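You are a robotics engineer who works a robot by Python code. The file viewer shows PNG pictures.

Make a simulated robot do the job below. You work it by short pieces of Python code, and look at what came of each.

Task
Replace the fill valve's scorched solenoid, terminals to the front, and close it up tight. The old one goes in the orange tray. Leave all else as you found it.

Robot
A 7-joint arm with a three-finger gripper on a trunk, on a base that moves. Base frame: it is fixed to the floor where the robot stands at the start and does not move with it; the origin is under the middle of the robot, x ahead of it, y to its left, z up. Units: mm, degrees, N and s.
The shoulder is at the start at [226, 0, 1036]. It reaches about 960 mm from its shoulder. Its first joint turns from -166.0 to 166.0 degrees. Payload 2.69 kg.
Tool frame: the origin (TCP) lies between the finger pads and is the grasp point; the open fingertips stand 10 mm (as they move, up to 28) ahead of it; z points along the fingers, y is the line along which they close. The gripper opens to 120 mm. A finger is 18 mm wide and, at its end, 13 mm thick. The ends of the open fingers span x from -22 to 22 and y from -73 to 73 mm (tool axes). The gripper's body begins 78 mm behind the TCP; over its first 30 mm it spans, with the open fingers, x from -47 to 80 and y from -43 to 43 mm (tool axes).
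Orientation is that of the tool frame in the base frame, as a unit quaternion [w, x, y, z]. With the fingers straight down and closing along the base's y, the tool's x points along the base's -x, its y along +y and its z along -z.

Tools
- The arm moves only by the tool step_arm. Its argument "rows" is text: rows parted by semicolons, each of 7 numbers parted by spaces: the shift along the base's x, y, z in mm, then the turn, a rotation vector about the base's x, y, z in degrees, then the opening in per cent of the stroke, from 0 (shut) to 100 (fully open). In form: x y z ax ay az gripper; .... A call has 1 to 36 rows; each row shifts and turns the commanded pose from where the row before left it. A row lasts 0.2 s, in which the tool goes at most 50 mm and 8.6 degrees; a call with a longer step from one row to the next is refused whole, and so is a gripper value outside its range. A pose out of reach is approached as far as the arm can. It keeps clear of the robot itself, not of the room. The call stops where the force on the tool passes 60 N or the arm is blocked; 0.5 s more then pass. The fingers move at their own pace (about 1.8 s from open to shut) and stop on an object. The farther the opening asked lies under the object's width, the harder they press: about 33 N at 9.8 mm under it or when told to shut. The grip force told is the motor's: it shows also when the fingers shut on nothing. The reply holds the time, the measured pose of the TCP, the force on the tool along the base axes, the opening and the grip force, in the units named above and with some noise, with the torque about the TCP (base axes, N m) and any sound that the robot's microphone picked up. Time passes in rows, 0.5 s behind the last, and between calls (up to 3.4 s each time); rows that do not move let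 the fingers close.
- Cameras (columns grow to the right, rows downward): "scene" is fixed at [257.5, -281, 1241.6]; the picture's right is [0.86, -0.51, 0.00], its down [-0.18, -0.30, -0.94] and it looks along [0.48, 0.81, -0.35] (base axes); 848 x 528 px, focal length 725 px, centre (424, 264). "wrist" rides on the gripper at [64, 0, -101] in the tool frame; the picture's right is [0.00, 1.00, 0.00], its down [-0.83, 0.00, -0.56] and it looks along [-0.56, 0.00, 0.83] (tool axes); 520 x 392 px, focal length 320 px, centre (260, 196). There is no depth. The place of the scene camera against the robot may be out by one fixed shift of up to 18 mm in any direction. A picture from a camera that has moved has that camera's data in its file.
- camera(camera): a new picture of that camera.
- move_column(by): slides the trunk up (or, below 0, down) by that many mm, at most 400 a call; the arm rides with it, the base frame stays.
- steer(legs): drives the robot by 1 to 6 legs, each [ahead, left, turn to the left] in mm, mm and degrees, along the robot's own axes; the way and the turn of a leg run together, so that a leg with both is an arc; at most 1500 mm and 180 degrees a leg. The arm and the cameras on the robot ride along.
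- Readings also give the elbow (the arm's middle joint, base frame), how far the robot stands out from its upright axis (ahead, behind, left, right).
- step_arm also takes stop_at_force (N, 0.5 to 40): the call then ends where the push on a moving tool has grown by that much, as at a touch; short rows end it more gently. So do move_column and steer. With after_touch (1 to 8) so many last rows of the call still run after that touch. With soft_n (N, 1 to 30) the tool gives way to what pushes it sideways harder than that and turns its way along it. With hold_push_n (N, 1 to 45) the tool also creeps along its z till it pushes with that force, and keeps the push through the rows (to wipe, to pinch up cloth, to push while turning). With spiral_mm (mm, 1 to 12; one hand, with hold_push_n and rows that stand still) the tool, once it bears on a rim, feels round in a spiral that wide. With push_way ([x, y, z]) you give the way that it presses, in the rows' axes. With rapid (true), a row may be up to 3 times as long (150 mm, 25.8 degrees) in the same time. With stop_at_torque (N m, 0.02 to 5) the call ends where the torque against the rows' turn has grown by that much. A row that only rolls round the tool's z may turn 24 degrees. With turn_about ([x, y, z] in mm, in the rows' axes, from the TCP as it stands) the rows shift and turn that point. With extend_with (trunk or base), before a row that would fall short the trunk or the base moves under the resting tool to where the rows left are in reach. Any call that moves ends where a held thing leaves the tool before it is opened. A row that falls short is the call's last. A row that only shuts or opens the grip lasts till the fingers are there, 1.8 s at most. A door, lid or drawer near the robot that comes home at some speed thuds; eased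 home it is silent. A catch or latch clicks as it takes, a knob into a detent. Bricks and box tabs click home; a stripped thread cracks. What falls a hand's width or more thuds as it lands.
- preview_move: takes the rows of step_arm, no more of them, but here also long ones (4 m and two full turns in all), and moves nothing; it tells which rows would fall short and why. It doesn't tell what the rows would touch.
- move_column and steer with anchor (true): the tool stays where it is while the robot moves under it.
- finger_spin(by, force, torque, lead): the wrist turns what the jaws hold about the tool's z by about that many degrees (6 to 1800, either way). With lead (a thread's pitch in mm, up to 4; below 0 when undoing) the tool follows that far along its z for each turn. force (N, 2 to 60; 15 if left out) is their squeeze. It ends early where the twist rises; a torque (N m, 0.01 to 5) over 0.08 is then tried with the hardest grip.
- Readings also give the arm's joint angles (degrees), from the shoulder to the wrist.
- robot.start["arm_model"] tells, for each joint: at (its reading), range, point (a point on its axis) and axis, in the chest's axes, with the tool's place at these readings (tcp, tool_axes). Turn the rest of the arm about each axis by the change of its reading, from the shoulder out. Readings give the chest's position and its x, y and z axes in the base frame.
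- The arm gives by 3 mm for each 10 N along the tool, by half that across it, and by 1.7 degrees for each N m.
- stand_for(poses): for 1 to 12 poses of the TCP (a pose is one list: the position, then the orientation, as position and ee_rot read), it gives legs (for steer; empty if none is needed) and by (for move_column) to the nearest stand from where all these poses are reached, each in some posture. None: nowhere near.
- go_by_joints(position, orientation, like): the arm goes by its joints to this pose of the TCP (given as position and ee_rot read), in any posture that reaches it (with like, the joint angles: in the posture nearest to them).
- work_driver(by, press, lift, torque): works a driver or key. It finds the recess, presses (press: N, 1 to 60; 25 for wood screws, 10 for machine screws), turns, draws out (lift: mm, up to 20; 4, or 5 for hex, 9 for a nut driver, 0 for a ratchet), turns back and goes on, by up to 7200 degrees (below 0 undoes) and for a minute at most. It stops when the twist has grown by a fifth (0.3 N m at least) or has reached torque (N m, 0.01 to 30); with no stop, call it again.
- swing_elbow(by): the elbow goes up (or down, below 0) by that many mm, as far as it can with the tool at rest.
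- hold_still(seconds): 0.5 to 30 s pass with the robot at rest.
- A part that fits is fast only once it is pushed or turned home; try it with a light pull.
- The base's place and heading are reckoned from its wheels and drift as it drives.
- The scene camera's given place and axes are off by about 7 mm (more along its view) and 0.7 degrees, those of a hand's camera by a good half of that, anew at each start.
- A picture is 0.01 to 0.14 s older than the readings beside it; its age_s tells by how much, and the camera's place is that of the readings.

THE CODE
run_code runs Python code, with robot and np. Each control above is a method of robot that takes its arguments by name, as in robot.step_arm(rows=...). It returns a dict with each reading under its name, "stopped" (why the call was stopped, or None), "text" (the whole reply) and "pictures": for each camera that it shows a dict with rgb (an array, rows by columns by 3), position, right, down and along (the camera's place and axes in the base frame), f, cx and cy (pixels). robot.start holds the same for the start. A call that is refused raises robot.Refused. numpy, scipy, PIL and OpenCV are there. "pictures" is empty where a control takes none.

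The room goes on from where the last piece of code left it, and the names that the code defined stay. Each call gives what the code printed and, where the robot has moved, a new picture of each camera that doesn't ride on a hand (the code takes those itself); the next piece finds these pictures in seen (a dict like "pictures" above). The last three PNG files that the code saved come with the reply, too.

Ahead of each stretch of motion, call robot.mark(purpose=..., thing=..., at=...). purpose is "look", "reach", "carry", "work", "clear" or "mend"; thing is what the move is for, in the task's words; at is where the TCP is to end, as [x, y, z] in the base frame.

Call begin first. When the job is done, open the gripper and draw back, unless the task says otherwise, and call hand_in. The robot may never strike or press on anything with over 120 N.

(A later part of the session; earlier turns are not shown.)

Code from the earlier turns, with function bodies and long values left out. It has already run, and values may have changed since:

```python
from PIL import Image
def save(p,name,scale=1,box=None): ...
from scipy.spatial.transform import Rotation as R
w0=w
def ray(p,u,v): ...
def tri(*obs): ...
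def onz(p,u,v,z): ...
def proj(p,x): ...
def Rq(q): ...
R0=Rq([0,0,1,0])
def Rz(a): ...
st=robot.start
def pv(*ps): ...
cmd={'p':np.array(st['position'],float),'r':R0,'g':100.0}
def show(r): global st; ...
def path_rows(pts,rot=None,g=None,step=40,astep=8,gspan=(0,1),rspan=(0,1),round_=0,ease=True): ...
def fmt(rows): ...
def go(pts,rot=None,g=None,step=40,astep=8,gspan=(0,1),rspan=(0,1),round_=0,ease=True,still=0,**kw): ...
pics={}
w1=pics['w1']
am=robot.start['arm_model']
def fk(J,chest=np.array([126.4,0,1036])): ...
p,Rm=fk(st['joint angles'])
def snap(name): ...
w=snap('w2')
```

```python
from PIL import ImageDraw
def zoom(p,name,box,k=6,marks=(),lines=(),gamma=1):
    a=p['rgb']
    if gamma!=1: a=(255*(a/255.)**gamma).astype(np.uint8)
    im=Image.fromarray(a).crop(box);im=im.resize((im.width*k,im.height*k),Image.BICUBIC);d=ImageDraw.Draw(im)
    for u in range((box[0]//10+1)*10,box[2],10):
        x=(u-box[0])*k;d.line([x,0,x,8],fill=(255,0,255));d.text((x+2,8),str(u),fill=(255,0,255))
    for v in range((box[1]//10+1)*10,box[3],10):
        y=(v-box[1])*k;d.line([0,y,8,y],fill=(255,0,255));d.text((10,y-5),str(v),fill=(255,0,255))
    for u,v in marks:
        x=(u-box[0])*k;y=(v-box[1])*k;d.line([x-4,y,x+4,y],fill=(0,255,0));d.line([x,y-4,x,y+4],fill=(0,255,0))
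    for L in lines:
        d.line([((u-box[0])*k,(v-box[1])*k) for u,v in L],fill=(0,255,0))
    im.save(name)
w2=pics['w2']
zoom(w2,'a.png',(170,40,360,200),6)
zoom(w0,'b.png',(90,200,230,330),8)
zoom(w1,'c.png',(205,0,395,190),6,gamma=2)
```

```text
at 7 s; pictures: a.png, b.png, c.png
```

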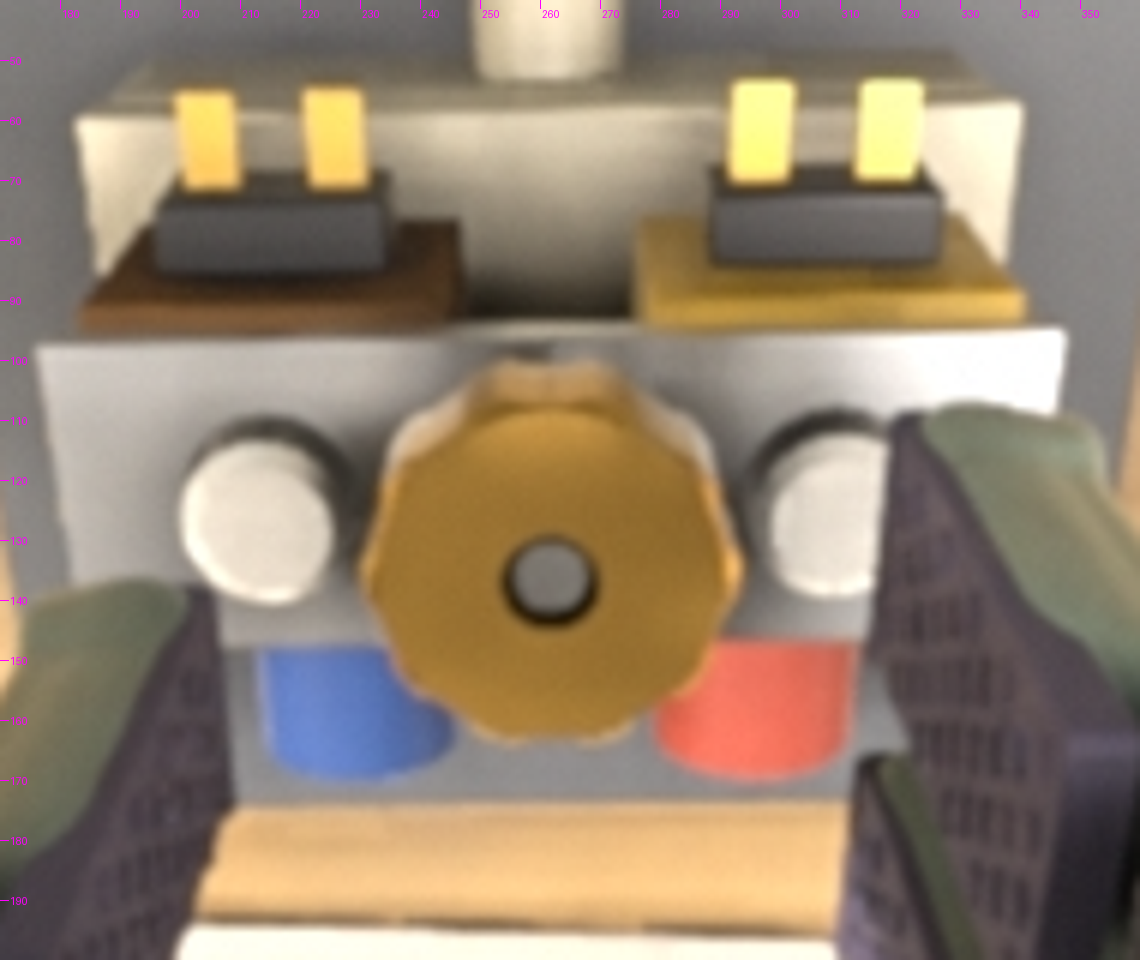

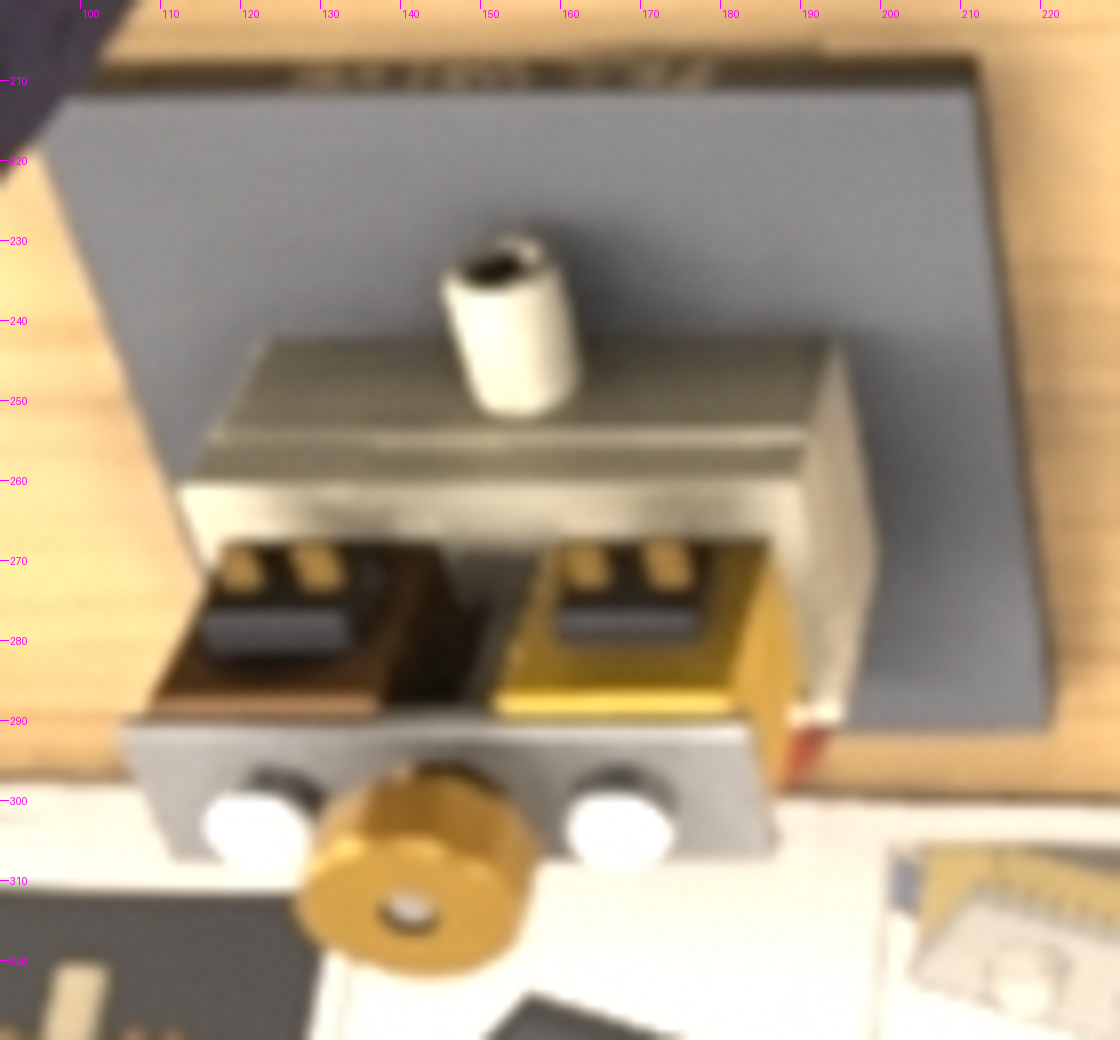

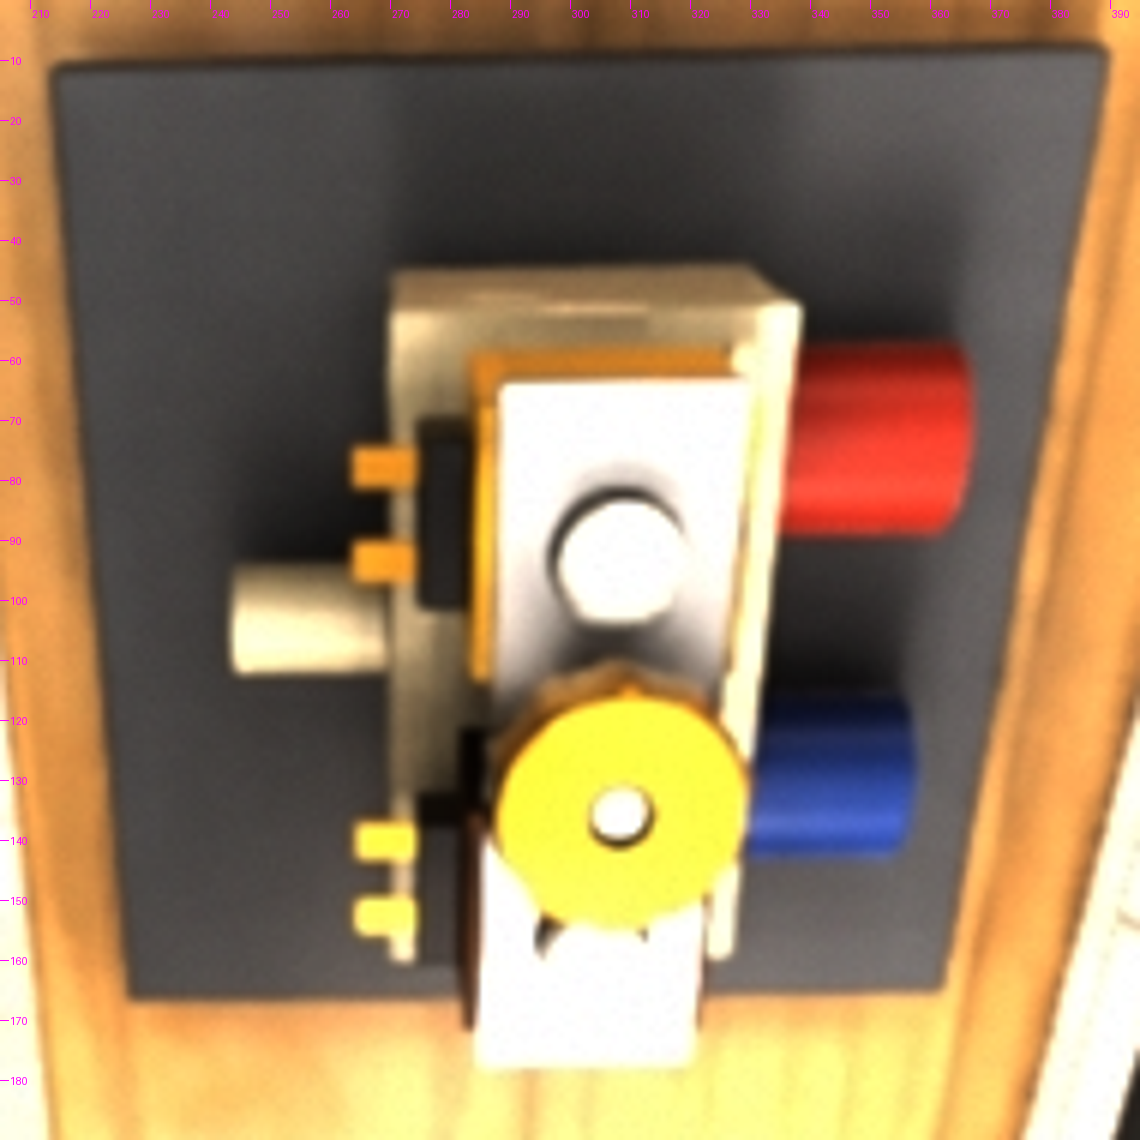

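```python
from scipy.optimize import least_squares
def A2(x,y): return (170+x/6,40+y/6)
def A0(x,y): return (90+x/8,200+y/8)
def A1(x,y): return (205+x/6,y/6)
obs={
'nut':dict(w0=A0(409,912),w1=A1(622,817),w2=A2(551,583)),
'tubeL':dict(w0=A0(619,832),w1=A1(622,562),w2=A2(845,515)),
'tubeR':dict(w0=A0(258,830),w2=A2(257,525)),
'plFR':dict(w0=A0(123,727),w1=A1(475,1067),w2=A2(38,347)),
'plFL':dict(w0=A0(747,727),w1=A1(499,383),w2=A2(1066,331)),
'plBL':dict(w0=A0(779,857),w1=A1(751,378)),
'plBR':dict(w0=A0(174,862),w1=A1(694,1066)),
'bodyFL':dict(w0=A0(798,482),w1=A1(390,312),w2=A2(1023,101)),
'bodyFR':dict(w0=A0(178,485),w1=A1(391,962),w2=A2(76,118)),
'baseFL':dict(w0=A0(977,90),w1=A1(52,72)),
'baseBL':dict(w0=A0(1053,729),w1=A1(1108,52)),
't1':dict(w1=A1(354,916),w2=A2(205,91)),
't2':dict(w1=A1(355,841),w2=A2(333,88)),
't3':dict(w1=A1(352,562),w2=A2(763,81)),
't4':dict(w1=A1(352,468),w2=A2(892,80)),
'coilL_FL':dict(w0=A0(735,693),w1=A1(475,408),w2=A2(1026,288)),
'coilL_FR':dict(w0=A0(494,694),w1=A1(472,680),w2=A2(645,294)),
'coilR_FR':dict(w0=A0(150,695),w1=A1(463,1030),w2=A2(79,305)),
}
def camR(p): 
    M=np.array([p['right'],p['down'],p['along']],float).T;U,_,V=np.linalg.svd(M);return U@V
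def cpose(p,c,e=np.zeros(6)):
    M=camR(p);return p['position']+M@c[:3]+e[:3], M@R.from_rotvec(c[3:6]+e[3:],degrees=True).as_matrix()
def cproj(p,X,c=None,e=None):
    c=cal if c is None else c; e=p.get('e',np.zeros(6)) if e is None else e
    o,M=cpose(p,c,e);d=(np.array(X,float)-o)@M;xy=d[...,:2]/d[...,2:3]
    xy=xy*(1+c[6]*(xy**2).sum(-1,keepdims=True))
    return xy*p['f']*(1+c[7])+[p['cx'],p['cy']]
def cray(p,u,v):
    o,M=cpose(p,cal,p.get('e',np.zeros(6)));xd=np.array([u-p['cx'],v-p['cy']])/p['f']/(1+cal[7]);xy=xd.copy()
    for _ in range(10): xy=xd/(1+cal[6]*(xy@xy))
    d=M@np.r_[xy,1];return o,d/np.linalg.norm(d)
def cz(p,u,v,z,ax=2):
    o,d=cray(p,u,v);return o+d*(z-o[ax])/d[ax]
def bundle(sp=0.3,sr=0.05,sk=0.03,sf=0.003,extra=None,verbose=True):
    global cal,pts
    names=list(obs);views=sorted({v for o in obs.values() for v in o})
    X0=np.array([tri(*[(pics[v],*uv) for v,uv in obs[n].items()])[0] for n in names])
    nv=len(views)
    def res(x):
        c=x[:8];E=x[8:8+6*nv].reshape(-1,6);X=x[8+6*nv:].reshape(-1,3);out=[]
        for j,v in enumerate(views):
            idx=[i for i,n in enumerate(names) if v in obs[n]]
            out+=list(((cproj(pics[v],X[idx],c,E[j])-np.array([obs[names[i]][v] for i in idx]))/0.4).ravel())
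        out+=list(c/[2.5,2.5,3,.3,.3,.3,sk,sf]);out+=list((E/[sp,sp,sp,sr,sr,sr]).ravel())
        if extra: out+=list(extra(c,dict(zip(names,X))))
        return np.array(out)
    sol=least_squares(res,np.r_[np.zeros(8+6*nv),X0.ravel()],loss='soft_l1',f_scale=2,x_scale='jac')
    cal=sol.x[:8];sd=np.sqrt(np.diag(np.linalg.inv(sol.jac.T@sol.jac)))
    for j,v in enumerate(views): pics[v]['e']=sol.x[8+6*j:14+6*j]
    pts=dict(zip(names,sol.x[8+6*nv:].reshape(-1,3)))
    print('cost',sol.cost,'cal',np.round(cal,3).tolist(),'sd',np.round(sd[:8],3).tolist())
    if verbose:
        for v in views: print(v,pics[v]['e'])
        for i,n in enumerate(names): print(n,pts[n],sd[8+6*nv+3*i:11+6*nv+3*i],{v:np.round(cproj(pics[v],pts[n])-uv,1).tolist() for v,uv in obs[n].items()})
bundle()
zoom(w2,'a.png',(150,100,380,290),5,gamma=0.6)
zoom(w1,'b.png',(390,115,520,325),5,gamma=0.7)
zoom(w1,'c.png',(0,145,130,295),6,gamma=0.7)
```

```text
cost 12.677015107359566 cal [0.637, 0.693, 0.643, 0.186, -0.38, -0.155, -0.02, 0.001] sd [0.792, 1.653, 2.42, 0.126, 0.156, 0.158, 0.01, 0.003]
w0 [-0.03  0.01  0.    0.01  0.   -0.02]
w1 [-0.   -0.01 -0.13  0.01 -0.01 -0.  ]
w2 [ 0.04  0.    0.13 -0.01 -0.    0.02]
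nut [652.64 256.12 968.82] [0.47 0.46 3.05] {'w0': [0.2, 0.0], 'w1': [-0.1, 0.1], 'w2': [-0.0, 0.0]}
tubeL [651.94 282.72 954.77] [0.46 0.44 3.04] {'w0': [0.3, -0.3], 'w1': [-0.2, 0.4], 'w2': [0.1, 0.2]}
tubeR [652.99 229.51 955.13] [0.63 0.53 3.19] {'w0': [0.2, 0.1], 'w2': [-0.1, -0.0]}
plFR [638.53 210.3  949.23] [0.54 0.59 3.18] {'w0': [-0.4, 0.5], 'w1': [0.7, -0.6], 'w2': [-0.1, -0.4]}
plFL [636.89 301.82 948.29] [0.43 0.42 3.01] {'w0': [0.1, -0.1], 'w1': [0.2, 0.2], 'w2': [0.1, -0.1]}
plBL [666.25 302.77 948.41] [0.56 0.49 3.12] {'w0': [0.0, 0.0], 'w1': [-0.0, 0.0]}
plBR [669.43 209.83 948.47] [0.65 0.76 3.18] {'w0': [-0.1, 0.0], 'w1': [0.0, -0.1]}
bodyFL [624.32 303.74 911.52] [0.44 0.43 3.05] {'w0': [0.1, -0.1], 'w1': [-0.2, 0.1], 'w2': [0.0, 0.2]}
bodyFR [626.48 207.37 911.75] [0.47 0.54 3.16] {'w0': [0.1, -0.0], 'w1': [-0.2, -0.1], 'w2': [-0.1, 0.1]}
baseFL [576.57 329.74 874.92] [0.57 0.57 3.11] {'w0': [-0.3, -0.0], 'w1': [0.0, -0.2]}
baseBL [726.48 332.97 873.63] [1.17 0.77 3.43] {'w0': [0.4, 0.0], 'w1': [-0.0, 0.2]}
t1 [620.69 223.87 929.73] [0.46 0.57 3.38] {'w1': [0.2, 0.1], 'w2': [0.1, -0.1]}
t2 [620.53 235.64 929.18] [0.44 0.5  3.32] {'w1': [-0.0, -0.0], 'w2': [-0.0, 0.0]}
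t3 [619.74 275.45 928.65] [0.41 0.41 3.18] {'w1': [0.0, 0.0], 'w2': [0.0, -0.0]}
t4 [619.63 287.48 928.1 ] [0.41 0.41 3.15] {'w1': [0.0, 0.0], 'w2': [0.0, -0.0]}
coilL_FL [634.27 298.61 944.41] [0.42 0.43 3.03] {'w0': [-0.8, -0.0], 'w1': [-0.0, -0.4], 'w2': [-0.0, 0.0]}
coilL_FR [635.26 264.47 944.08] [0.44 0.42 3.06] {'w0': [0.3, -0.1], 'w1': [-0.2, 0.2], 'w2': [0.0, 0.2]}
coilR_FR [636.34 213.29 944.52] [0.48 0.54 3.13] {'w0': [-0.1, 0.1], 'w1': [-0.0, -0.2], 'w2': [-0.0, 0.0]}
at 7 s; pictures: a.png, b.png, c.png
```

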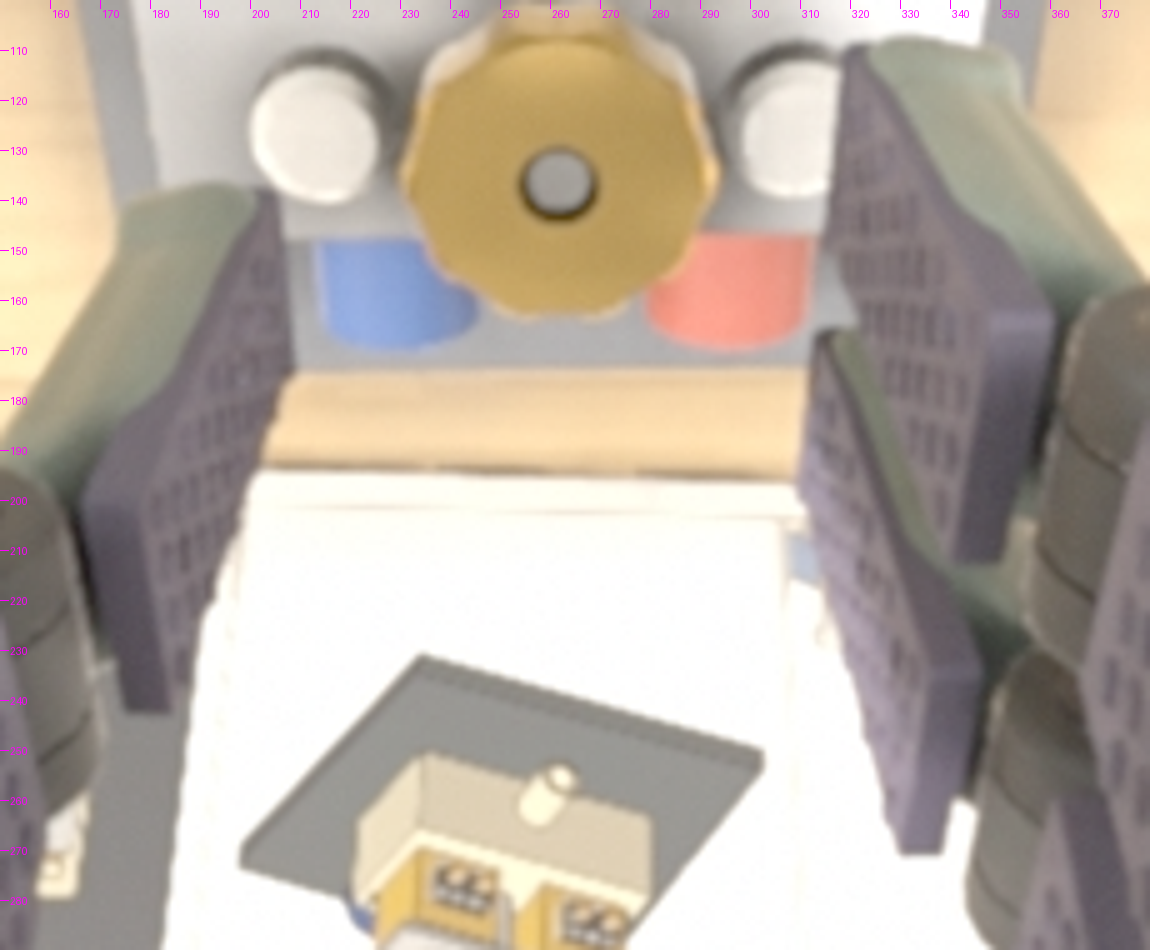

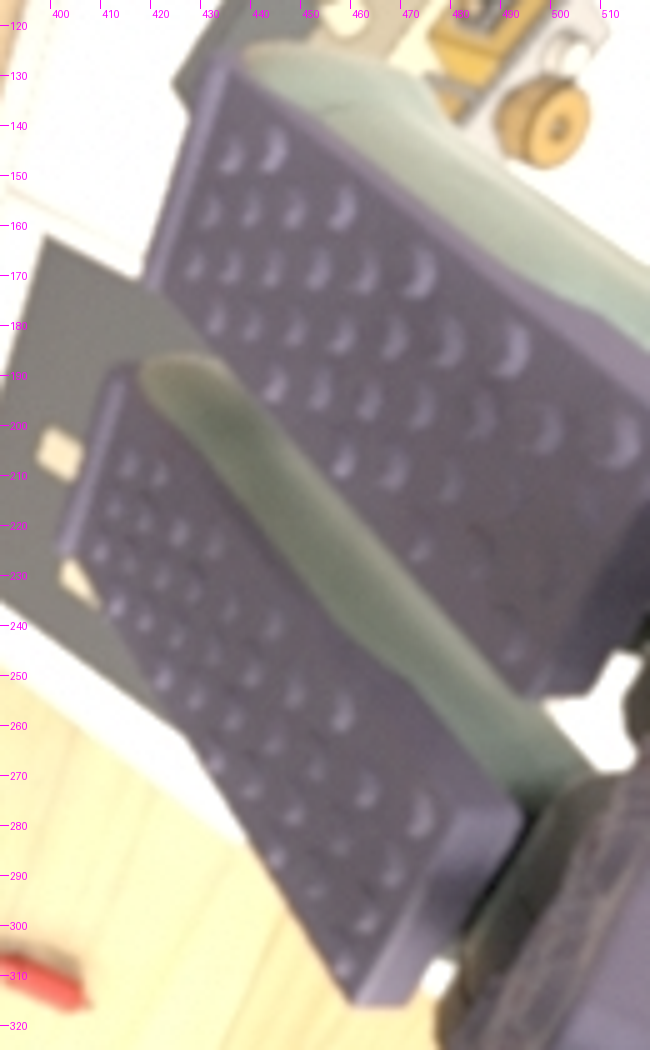

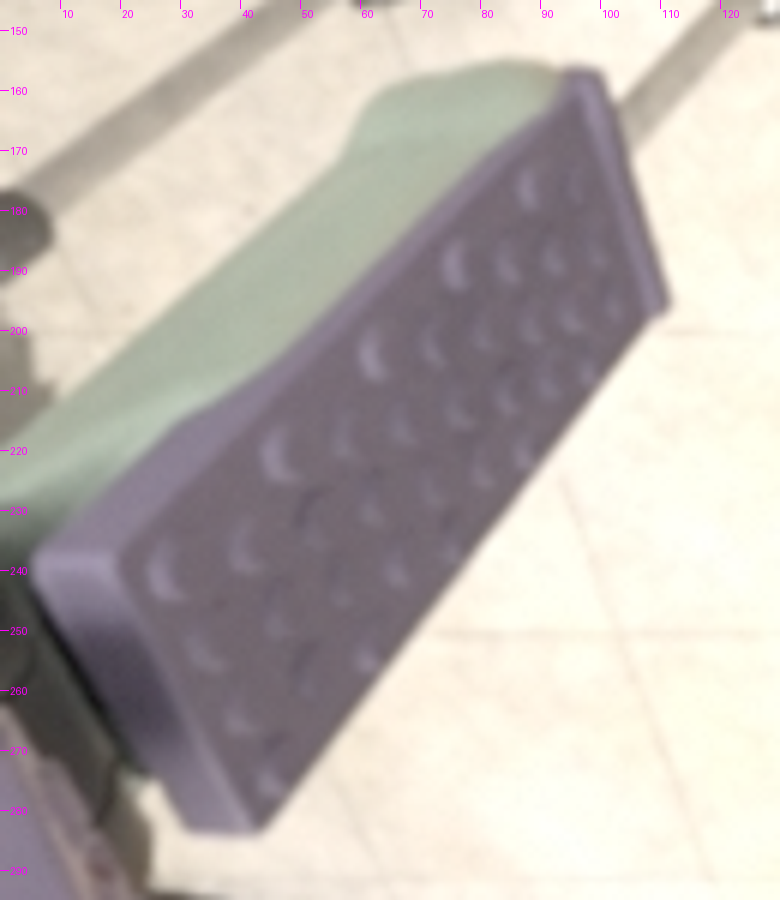

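```python
ang=np.arctan2(0.5563,0.831)
for k in ('w0','w1','w2'):
    p=pics[k];a=Rq(p['q']).inv().apply(p['along']);b=fk(p['J'])[1].inv().apply(p['along']);print(np.degrees(np.arctan2(-a[0],a[2])),np.degrees(np.arctan2(-b[0],b[2])), np.round(Rq(p['q']).inv().apply(p['right']),4).tolist(),np.round(fk(p['J'])[1].inv().apply(p['right']),4).tolist(), fk(p['J'])[0],p['tcp'])
ang=np.radians(33.75)
TC=dict(position=np.array([64,0,-101.]),right=[0,1,0],down=[-np.cos(ang),0,-np.sin(ang)],along=[-np.sin(ang),0,np.cos(ang)],f=320.4,cx=260,cy=196)
F120=[((432,126.5),22,1),((418.3,171),4,1),((412,188.5),-4,1),((401.3,225),-22,1),((100.3,157),9,-1),((111.8,196),-9,-1)]
F45=[((318.3,109.5),22,1),((314.8,150),4,1),((312.3,167),-4,1),((309.7,200),-22,1),((205.7,138.2),9,-1),((208.8,174.5),-9,-1)]
for F,wd in((F120,120.1),(F45,45.3)):
    for uv,x,sg in F: print(wd,x,cz(TC,*uv,sg*wd/2,1),cz(TC,*uv,x,0))
```

```text
33.79939414517753 33.855237448344695 [0.0076, 1.0, 0.0003] [0.0065, 1.0, 0.0003] [ 406.7   391.18 1092.54] [ 406.5  391.2 1092.4]
33.73280401275559 33.74958169730074 [0.0039, 1.0, 0.0033] [0.0038, 1.0, 0.0021] [ 620.53  285.47 1085.62] [ 619.3  285.7 1086.7]
33.70306465252803 33.67813534667678 [0.0051, 1.0, 0.0009] [0.0062, 1.0, -0.0014] [ 653.75  255.71 1019.59] [ 652.2  256.7 1019.1]
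120.1 22 [21.62 60.05  5.92] [22.   59.5   4.94]
120.1 4 [ 3.79 60.05  5.99] [ 4.   59.84  5.61]
120.1 -4 [-4.5  60.05  6.65] [-4.   59.61  5.86]
120.1 -22 [-22.64  60.05   6.24] [-22.    59.6    5.44]
120.1 9 [  9.25 -60.05   6.41] [  9.   -60.33   6.9 ]
120.1 -9 [ -8.1  -60.05   6.12] [ -9.   -60.81   7.47]
45.3 22 [21.8  22.65 23.02] [22.   22.54 22.42]
45.3 4 [ 4.92 22.65 21.75] [ 4.   23.   23.69]
45.3 -4 [-4.18 22.65 23.66] [-4.   22.59 23.33]
45.3 -22 [-20.46  22.65  21.81] [-22.    23.05  24.06]
45.3 9 [ 10.06 -22.65  21.97] [  9.   -23.11  24.41]
45.3 -9 [ -6.36 -22.65  20.65] [ -9.   -23.53  25.26]
at 7 s; pictures: none, as the robot has not moved
```

```python
def tcpc(p):
    M=camR(p);Mt=M@camR(TC).T
    return p['position']-Mt@TC['position'],(R.from_matrix(Mt)*R0.inv()).as_euler('xyz',degrees=True)
robot.mark(purpose='reach',thing="fill valve's nut",at=[655.2,257,983.5])
r=go([[655.2,257,983.5]],step=12,stop_at_force=8)
w=snap('w3');print(tcpc(w))
zoom(w,'a.png',(130,30,390,250),4,marks=[cproj(w,x) for x in pts.values()])
```

```text
t 9.0 pos [655.4, 258.6, 983.3] eul [0.11 0.11 0.  ] F [0.3, -1.0, -0.4] T [0.0, 0.0, 0.02] w 45.3 gf 0.0 stop None
  J [19.8, 106.1, -77.4, 96.4, 107.8, -100.2, 80.1] elbow [562.1, -86.0, 1144.8] trunk [-613.0, 0.0]
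  > joints allow a turn about the tool's z of: [100.0, -250.0]
  cmd [655.2 257.  983.5]
(array([653.97, 256.67, 983.32]), array([0.04, 0.07, 0.36]))
at 9 s; pictures: scene, a.png
```

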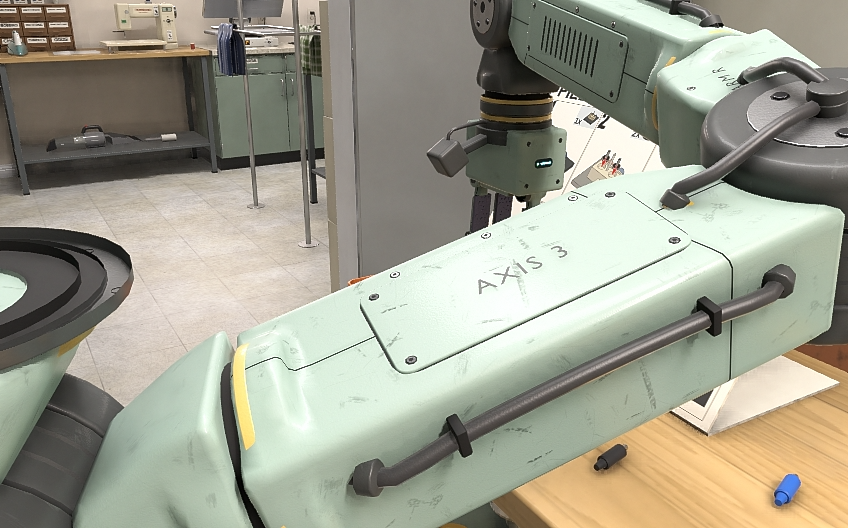

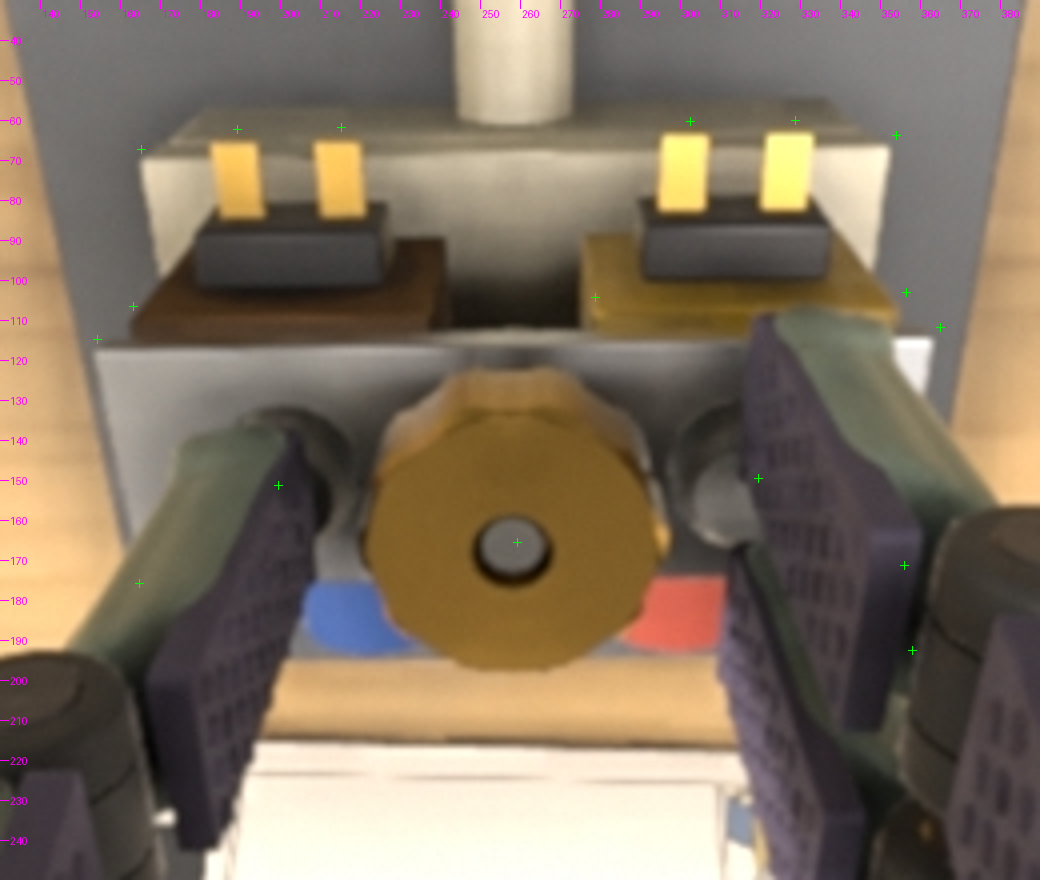

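```python
def A3(x,y): return (130+x/4,30+y/4)
for n,xy in dict(nut=(513,551),plFR=(95,351),plFL=(934,338),bodyFL=(891,146),bodyFR=(140,160),t1=(234,143),t2=(337,142),t3=(686,134),t4=(790,133),coilR_FR=(131,319),coilL_FR=(588,311)).items(): obs[n]['w3']=A3(*xy)
def fing(c,X):
    out=[]
    for F,wd,z in((F120,120.1,6.1),(F45,45.3,23.2)):
        for uv,x,sg in F: out+=list((cproj(TC,[x,sg*wd/2,z],c)-uv)/1.0)
    return out
bundle(sp=0.8,sr=0.1,extra=fing)
def tool(p):
    o,M=cpose(p,cal,p.get('e',np.zeros(6)));ot,Mt=cpose(TC,cal)
    Rt=M@Mt.T;return o-Rt@ot,Rt
for k,p in pics.items():
    o,Rt=tool(p);print(k,o,(R.from_matrix(Rt)*R0.inv()).as_euler('xyz',degrees=True),'fk',fk(p['J'])[0]-o,'read',p['tcp']-o,'cmd',p.get('cmd',o)-o)
o,Rt=tool(w);print((pts['nut']-o)@Rt)
```

```text
cost 20.925153695146257 cal [0.58, 0.702, 0.597, 0.112, -0.297, -0.427, -0.021, 0.001] sd [0.474, 0.363, 0.531, 0.145, 0.175, 0.128, 0.01, 0.003]
w0 [-0.38 -0.55 -0.19  0.05 -0.04 -0.04]
w1 [ 0.61  0.06 -0.36  0.02  0.03  0.  ]
w2 [ 0.42 -0.    0.33 -0.06  0.    0.03]
w3 [-0.66  0.48  0.22  0.04 -0.01  0.04]
nut [653.39 256.21 968.7 ] [0.74 0.54 1.08] {'w0': [0.2, -0.1], 'w1': [-0.2, 0.0], 'w2': [0.0, -0.2], 'w3': [-0.1, 0.3]}
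tubeL [652.63 282.8  954.77] [0.72 0.54 1.13] {'w0': [0.2, -0.3], 'w1': [-0.1, 0.3], 'w2': [0.1, 0.2]}
tubeR [653.96 229.5  955.2 ] [0.87 0.66 1.42] {'w0': [0.2, 0.1], 'w2': [-0.1, -0.0]}
plFR [639.54 210.16 949.24] [0.76 0.73 1.39] {'w0': [-0.4, 0.4], 'w1': [0.6, -0.5], 'w2': [-0.1, -0.5], 'w3': [0.0, 0.1]}
plFL [637.41 301.85 948.24] [0.66 0.53 1.07] {'w0': [0.0, -0.1], 'w1': [0.1, 0.1], 'w2': [0.1, -0.3], 'w3': [-0.0, 0.1]}
plBL [666.82 302.91 948.35] [0.81 0.6  1.31] {'w0': [-0.1, -0.0], 'w1': [0.0, -0.0]}
plBR [670.43 210.03 948.65] [0.91 0.86 1.42] {'w0': [-0.1, 0.0], 'w1': [0.0, -0.0]}
bodyFL [624.87 303.69 911.54] [0.65 0.57 1.24] {'w0': [0.0, -0.0], 'w1': [-0.2, -0.0], 'w2': [0.1, 0.1], 'w3': [-0.1, 0.0]}
bodyFR [627.54 207.22 911.76] [0.72 0.74 1.48] {'w0': [0.1, -0.0], 'w1': [-0.2, -0.0], 'w2': [0.0, 0.1], 'w3': [-0.1, 0.0]}
baseFL [576.93 329.35 874.65] [0.72 0.73 1.48] {'w0': [-0.4, -0.0], 'w1': [0.0, -0.2]}
baseBL [726.81 333.37 873.62] [1.38 0.88 2.03] {'w0': [0.4, 0.1], 'w1': [-0.0, 0.2]}
t1 [621.7  223.62 929.64] [0.69 0.7  1.8 ] {'w1': [0.2, 0.2], 'w2': [-0.0, -0.0], 'w3': [0.1, -0.1]}
t2 [621.53 235.42 929.24] [0.68 0.63 1.69] {'w1': [0.1, 0.1], 'w2': [-0.1, 0.2], 'w3': [0.1, -0.2]}
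t3 [620.43 275.37 928.8 ] [0.64 0.54 1.4 ] {'w1': [-0.0, -0.0], 'w2': [0.1, 0.0], 'w3': [-0.1, 0.0]}
t4 [620.26 287.38 928.27] [0.63 0.54 1.35] {'w1': [0.0, 0.0], 'w2': [0.1, -0.0], 'w3': [-0.0, -0.0]}
coilL_FL [634.87 298.62 944.37] [0.66 0.55 1.15] {'w0': [-0.8, 0.0], 'w1': [0.0, -0.5], 'w2': [-0.1, 0.0]}
coilL_FR [636.16 264.31 943.96] [0.68 0.54 1.18] {'w0': [0.2, -0.1], 'w1': [-0.0, 0.3], 'w2': [-0.2, 0.3], 'w3': [0.3, -0.2]}
coilR_FR [637.42 213.19 944.57] [0.73 0.7  1.33] {'w0': [-0.1, 0.1], 'w1': [0.0, -0.1], 'w2': [0.0, 0.1], 'w3': [-0.0, -0.1]}
w0 [ 403.72  389.78 1093.41] [-0.08 -0.    0.33] fk [ 2.98  1.4  -0.87] read [ 2.78  1.42 -1.01] cmd [0. 0. 0.]
w1 [ 619.03  285.16 1086.62] [ -0.08   0.28 -89.68] fk [ 1.5   0.31 -1.  ] read [0.27 0.54 0.08] cmd [0. 0. 0.]
w2 [ 651.53  255.67 1019.61] [0.08 0.1  0.39] fk [ 2.21  0.03 -0.03] read [ 0.67  1.03 -0.51] cmd [2.47 0.33 0.39]
w3 [653.25 257.14 983.5 ] [0.06 0.11 0.32] fk [ 2.21  0.13 -1.22] read [ 2.15  1.46 -0.2 ] cmd [ 1.95 -0.14 -0.  ]
[-0.16 -0.94 14.8 ]
at 9 s; pictures: none, as the robot has not moved
```

```python
robot.mark(purpose='work',thing="fill valve's nut",at=[655.3,256.1,986])
r=go([[655.3,256.1,983.5]],g=22,still=3)
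r=robot.finger_spin(by=-1080,force=20,torque=1.0,lead=-1.0);show(r)
w=snap('w4');save(w,'a.png',2)
```

```text
t 10.3 pos [654.8, 255.8, 983.1] eul [-0.    0.11 -0.11] F [-0.2, -1.3, 0.1] T [0.01, 0.01, -0.04] w 30.9 gf 11.6 stop None
  J [20.0, 106.1, -77.3, 96.5, 107.8, -100.2, 80.0] elbow [561.3, -84.2, 1143.8] trunk [-613.0, 0.0]
  > mean force: [-0.57, -0.6, -0.53]
  > joints allow a turn about the tool's z of: [100.0, -250.0]
  cmd [655.3 256.1 983.5]
t 53.8 pos [655.2, 257.5, 999.8] eul [   0.11   -0.46 -179.54] F [0.2, -0.3, -0.9] T [0.0, 0.01, -0.01] w 46.7 gf 0.1 stop None
  J [14.5, 94.2, -64.6, 94.7, 97.3, -115.2, -97.7] elbow [580.1, -57.8, 1077.1] trunk [-616.0, -3.0]
  > mean force: [-0.76, -0.42, -2.58]
  > fingers rolled: -1080.0
  > strokes: 7
at 54 s; pictures: scene, a.png
```

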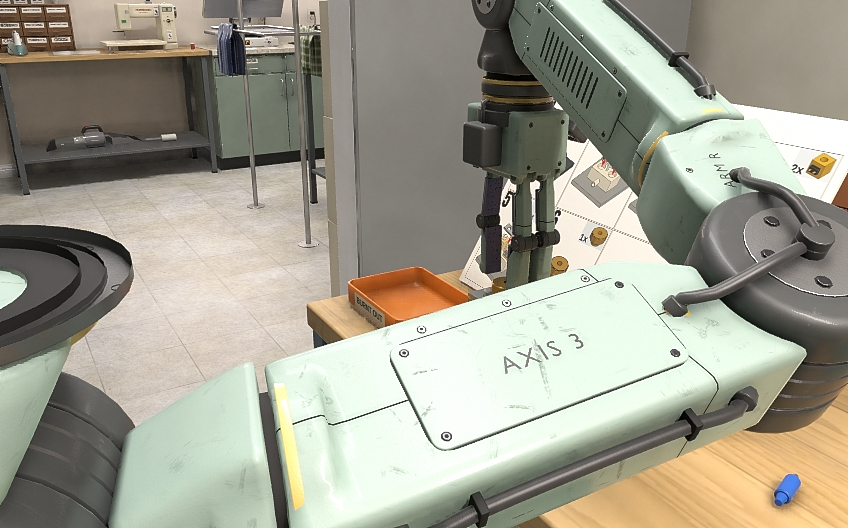

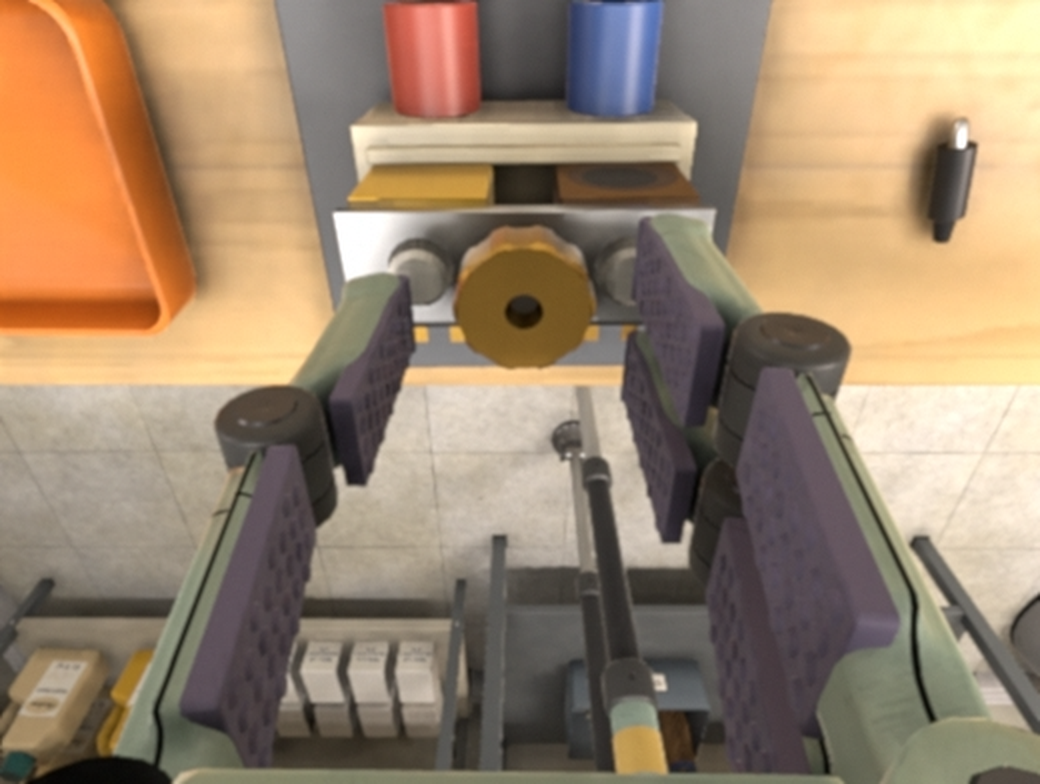

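```python
print(r['text'])
print(tcpc(w),fk(w['J'])[0])
zoom(w,'a.png',(150,40,380,200),5,marks=[cproj(w,x) for x in pts.values()],gamma=0.8)
```

```text
time_s: 53.8
position: [655.2, 257.5, 999.8]
ee_rot: [0.001, 1.0, 0.004, -0.004]
wrist_force: [0.2, -0.3, -0.9]
mean force: [-0.76, -0.42, -2.58]
ft_torque: [0.0, 0.01, -0.01]
width: 46.7
grasp_force: 0.1
joint angles: [14.5, 94.2, -64.6, 94.7, 97.3, -115.2, -97.7]
elbow: [580.1, -57.8, 1077.1]
trunk travel left (down, up): [-616.0, -3.0]
robot x, y, heading: [0.6, -1.1, -0.1]
stands out: [743.0, 306.0, 306.0, 306.0]
chest position: [127.0, -0.2, 1037.5]
chest axes: [[1.0, 0.0, 0.0], [0.0, 1.0, 0.0], [0.0, 0.0, 1.0]]
fingers rolled: -1080.0
strokes: 7
(array([653.59, 256.72, 998.66]), array([   0.28,   -0.58, -179.23])) [655.28 257.82 997.25]
at 54 s; pictures: a.png
```

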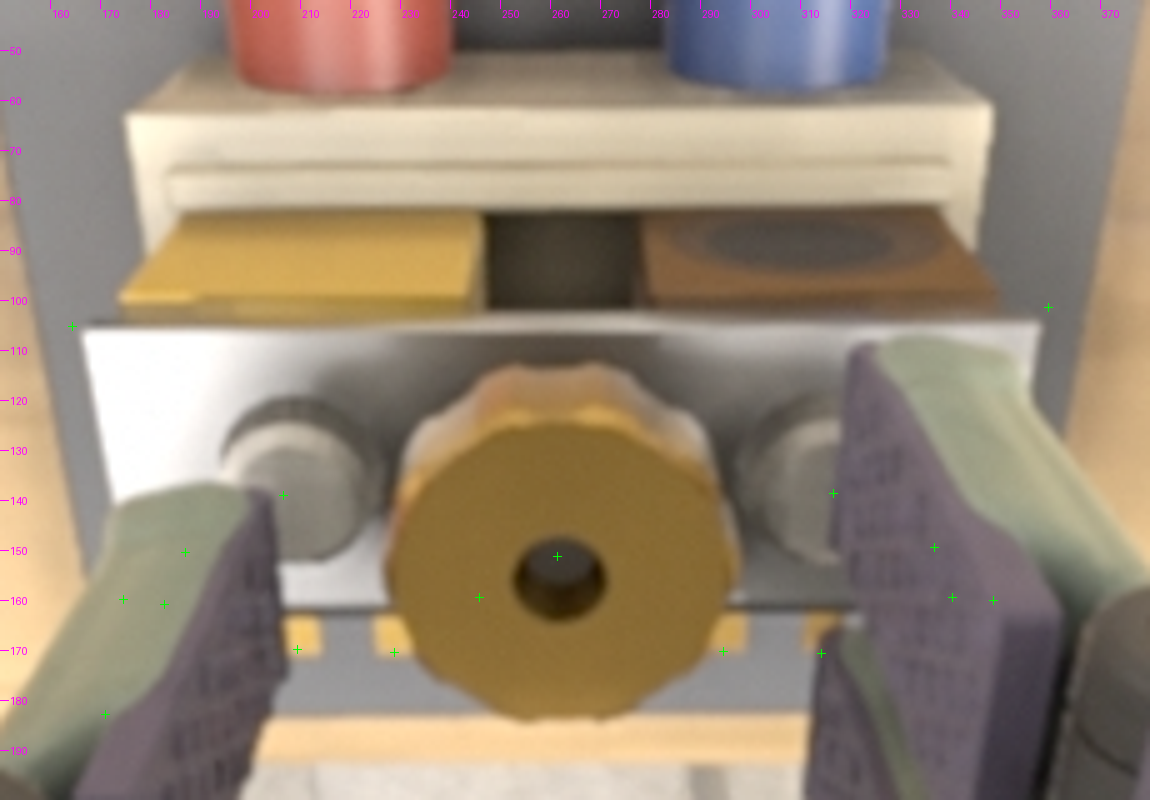

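```python
def A4(x,y): return (150+x/5,40+y/5)
obs['plBL']['w4']=A4(83,331);obs['plBR']['w4']=A4(1040,324);obs['t4']['w4']=A4(297,656)
obs['tubeL']['w4']=A4(296,492)
bundle(sp=0.8,sr=0.1,extra=fing,verbose=False)
print({k:pts[k] for k in('nut','tubeL','tubeR','plBL','plBR','plFL','plFR')})
def rep(p):
    o,Rt=tool(p);print('tool',o,(R.from_matrix(Rt)*R0.inv()).as_euler('xyz',degrees=True),'fk',fk(p['J'])[0]-o,'read',p['tcp']-o,'cmd',p.get('cmd',o)-o)
rep(pics['w3']);rep(w)
for z in (970,971,972,973,974,975): print(z,cz(w,*A4(561,579),z),np.linalg.norm(cz(w,*A4(385,570),z)-cz(w,*A4(740,570),z)))
print(np.linalg.norm(cz(pics['w3'],*A3(362,545),968.7)-cz(pics['w3'],*A3(668,540),968.7)))
```

```text
cost 28.291497258226542 cal [0.45, 0.863, 0.531, 0.19, -0.258, -0.398, -0.024, 0.002] sd [0.448, 0.35, 0.526, 0.139, 0.163, 0.127, 0.009, 0.003]
{'nut': array([653.09, 256.17, 968.52]), 'tubeL': array([652.65, 282.53, 953.72]), 'tubeR': array([653.66, 229.48, 954.95]), 'plBL': array([666.6 , 302.72, 947.8 ]), 'plBR': array([669.49, 210.79, 949.35]), 'plFL': array([637.13, 301.83, 948.05]), 'plFR': array([639.21, 210.16, 949.04])}
tool [653.   257.14 983.29] [0.06 0.11 0.31] fk [ 2.45  0.13 -1.01] read [2.4  1.46 0.01] cmd [ 2.2  -0.14  0.21]
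tool [654.12 257.06 999.46] [   0.29   -0.56 -179.2 ] fk [ 1.16  0.76 -2.21] read [1.08 0.44 0.34] cmd [  1.18  -0.96 -15.96]
970 [651.99 256.22 970.  ] 31.901595053242495
971 [652.5  256.23 971.  ] 31.65596310627653
972 [653.01 256.25 972.  ] 31.410331159310562
973 [653.51 256.26 973.  ] 31.164699212344654
974 [654.02 256.27 974.  ] 30.919067265378686
975 [654.53 256.29 975.  ] 30.673435318412754
31.149814987022516
at 54 s; pictures: none, as the robot has not moved
```

```python
cmd.update(p=np.array([655.3,256.1,999.3]),r=Rz(180.4)*R0,g=38.9);yaw=180.4
def roll_rows(a,dz,g,amax=22):
    n=int(np.ceil(abs(a)/amax))+1
    wt=np.ones(n);wt[0]=wt[-1]=0.5;wt/=wt.sum()
    return [[0,0,dz*k,0,0,a*k,g] for k in wt]
def run(rows,**kw):
    global yaw
    r=robot.step_arm(rows=fmt(rows),**kw)
    A=np.array(rows,float);cmd['p']=cmd['p']+A[:,:3].sum(0)
    for q in A: cmd['r']=R.from_rotvec(q[3:6],degrees=True)*cmd['r']
    yaw+=A[:,5].sum();cmd['g']=A[-1,6]
    if r['stopped']: cmd['p']=np.array(r['position'],float)
    show(r);print('  cmd',cmd['p'],'yaw',yaw);return r
def stay(g,n=1): return [[0]*6+[g] for _ in range(n)]
robot.mark(purpose='work',thing="fill valve's nut",at=[655.3,256.1,990])
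r=run(roll_rows(-250.4,-11.6,33)+stay(33,0))
w=snap('w5');print(tcpc(w));zoom(w,'a.png',(130,30,390,250),4,marks=[cproj(w,x) for x in pts.values()])
```

```text
t 57.0 pos [653.6, 257.5, 986.6] eul [ -0.02  -0.57 -69.64] F [-1.0, -0.2, 0.2] T [-0.03, 0.05, 0.02] w 39.9 gf 0.0 stop None
  J [20.6, 112.4, -82.5, 96.4, 112.9, -94.9, 147.9] elbow [546.2, -86.7, 1178.6] trunk [-616.0, -3.0]
  > joints allow a turn about the tool's z of: [30.0, -320.0]
  cmd [655.3 256.1 987.7] yaw -70.00000000000003
(array([652.03, 257.98, 985.77]), array([ -0.08,  -0.51, -69.46]))
at 57 s; pictures: scene, a.png
```

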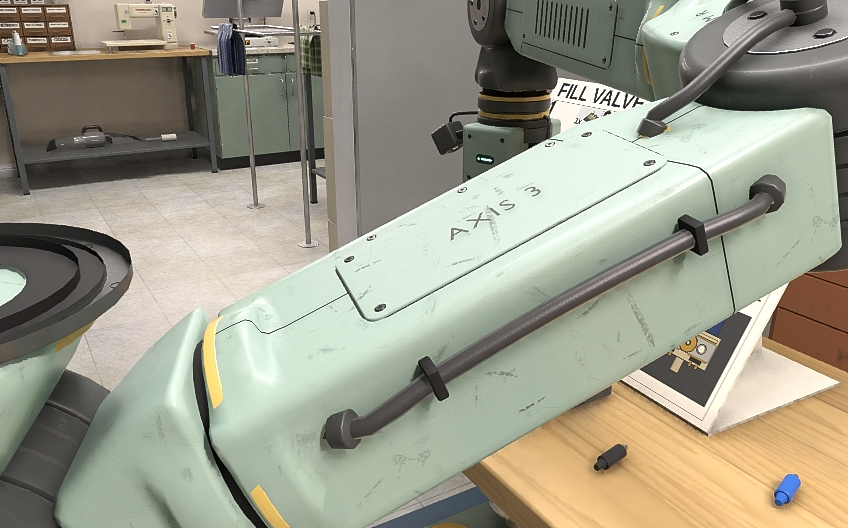

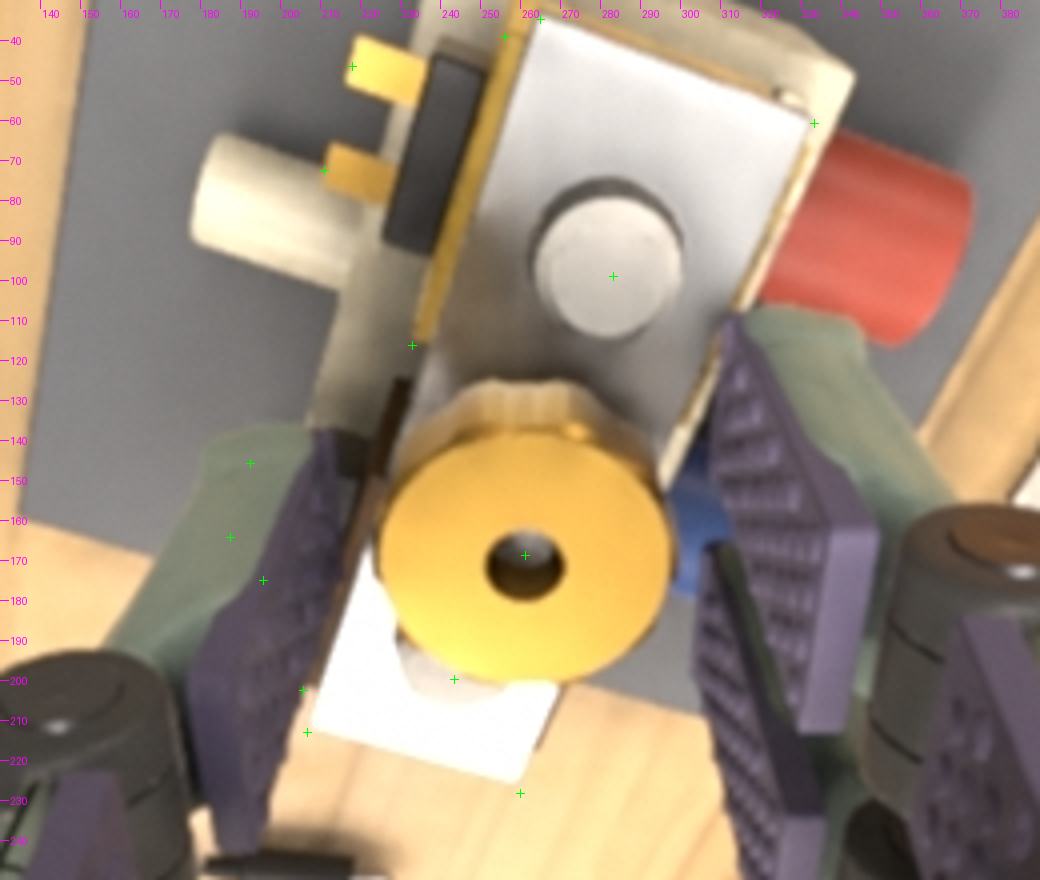

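```python
rows=[[0.7,-0.8,0.6,0,0.6,0,20]]+stay(20,2)+roll_rows(290,1.2,20)+[[0,0,1.5,0,0,0,20]]+stay(20,3)
r=run(rows)
cmd.update(p=np.array([655.3,256.1,990.0]),r=Rz(220.4)*R0);yaw=220.4
w=snap('w6');print(tcpc(w));zoom(w,'a.png',(130,30,390,250),4,marks=[cproj(w,x) for x in pts.values()])
```

```text
t 61.5 pos [655.6, 257.6, 986.8] eul [  -0.37   -0.35 -139.65] F [-3.9, 0.8, -5.0] T [-0.01, 0.0, -0.02] w 30.8 gf 20.1 stop None
  J [19.3, 104.7, -75.8, 96.0, 107.0, -102.1, -140.0] elbow [562.8, -81.5, 1138.9] trunk [-616.0, -3.0]
  > mean force: [-3.47, 0.74, -5.83]
  > joints allow a turn about the tool's z of: [320.0, -30.0]
  cmd [656.  255.3 991. ] yaw 219.99999999999991
(array([654.12, 256.29, 987.97]), array([  -0.37,   -0.41, -139.41]))
at 62 s; pictures: scene, a.png
```

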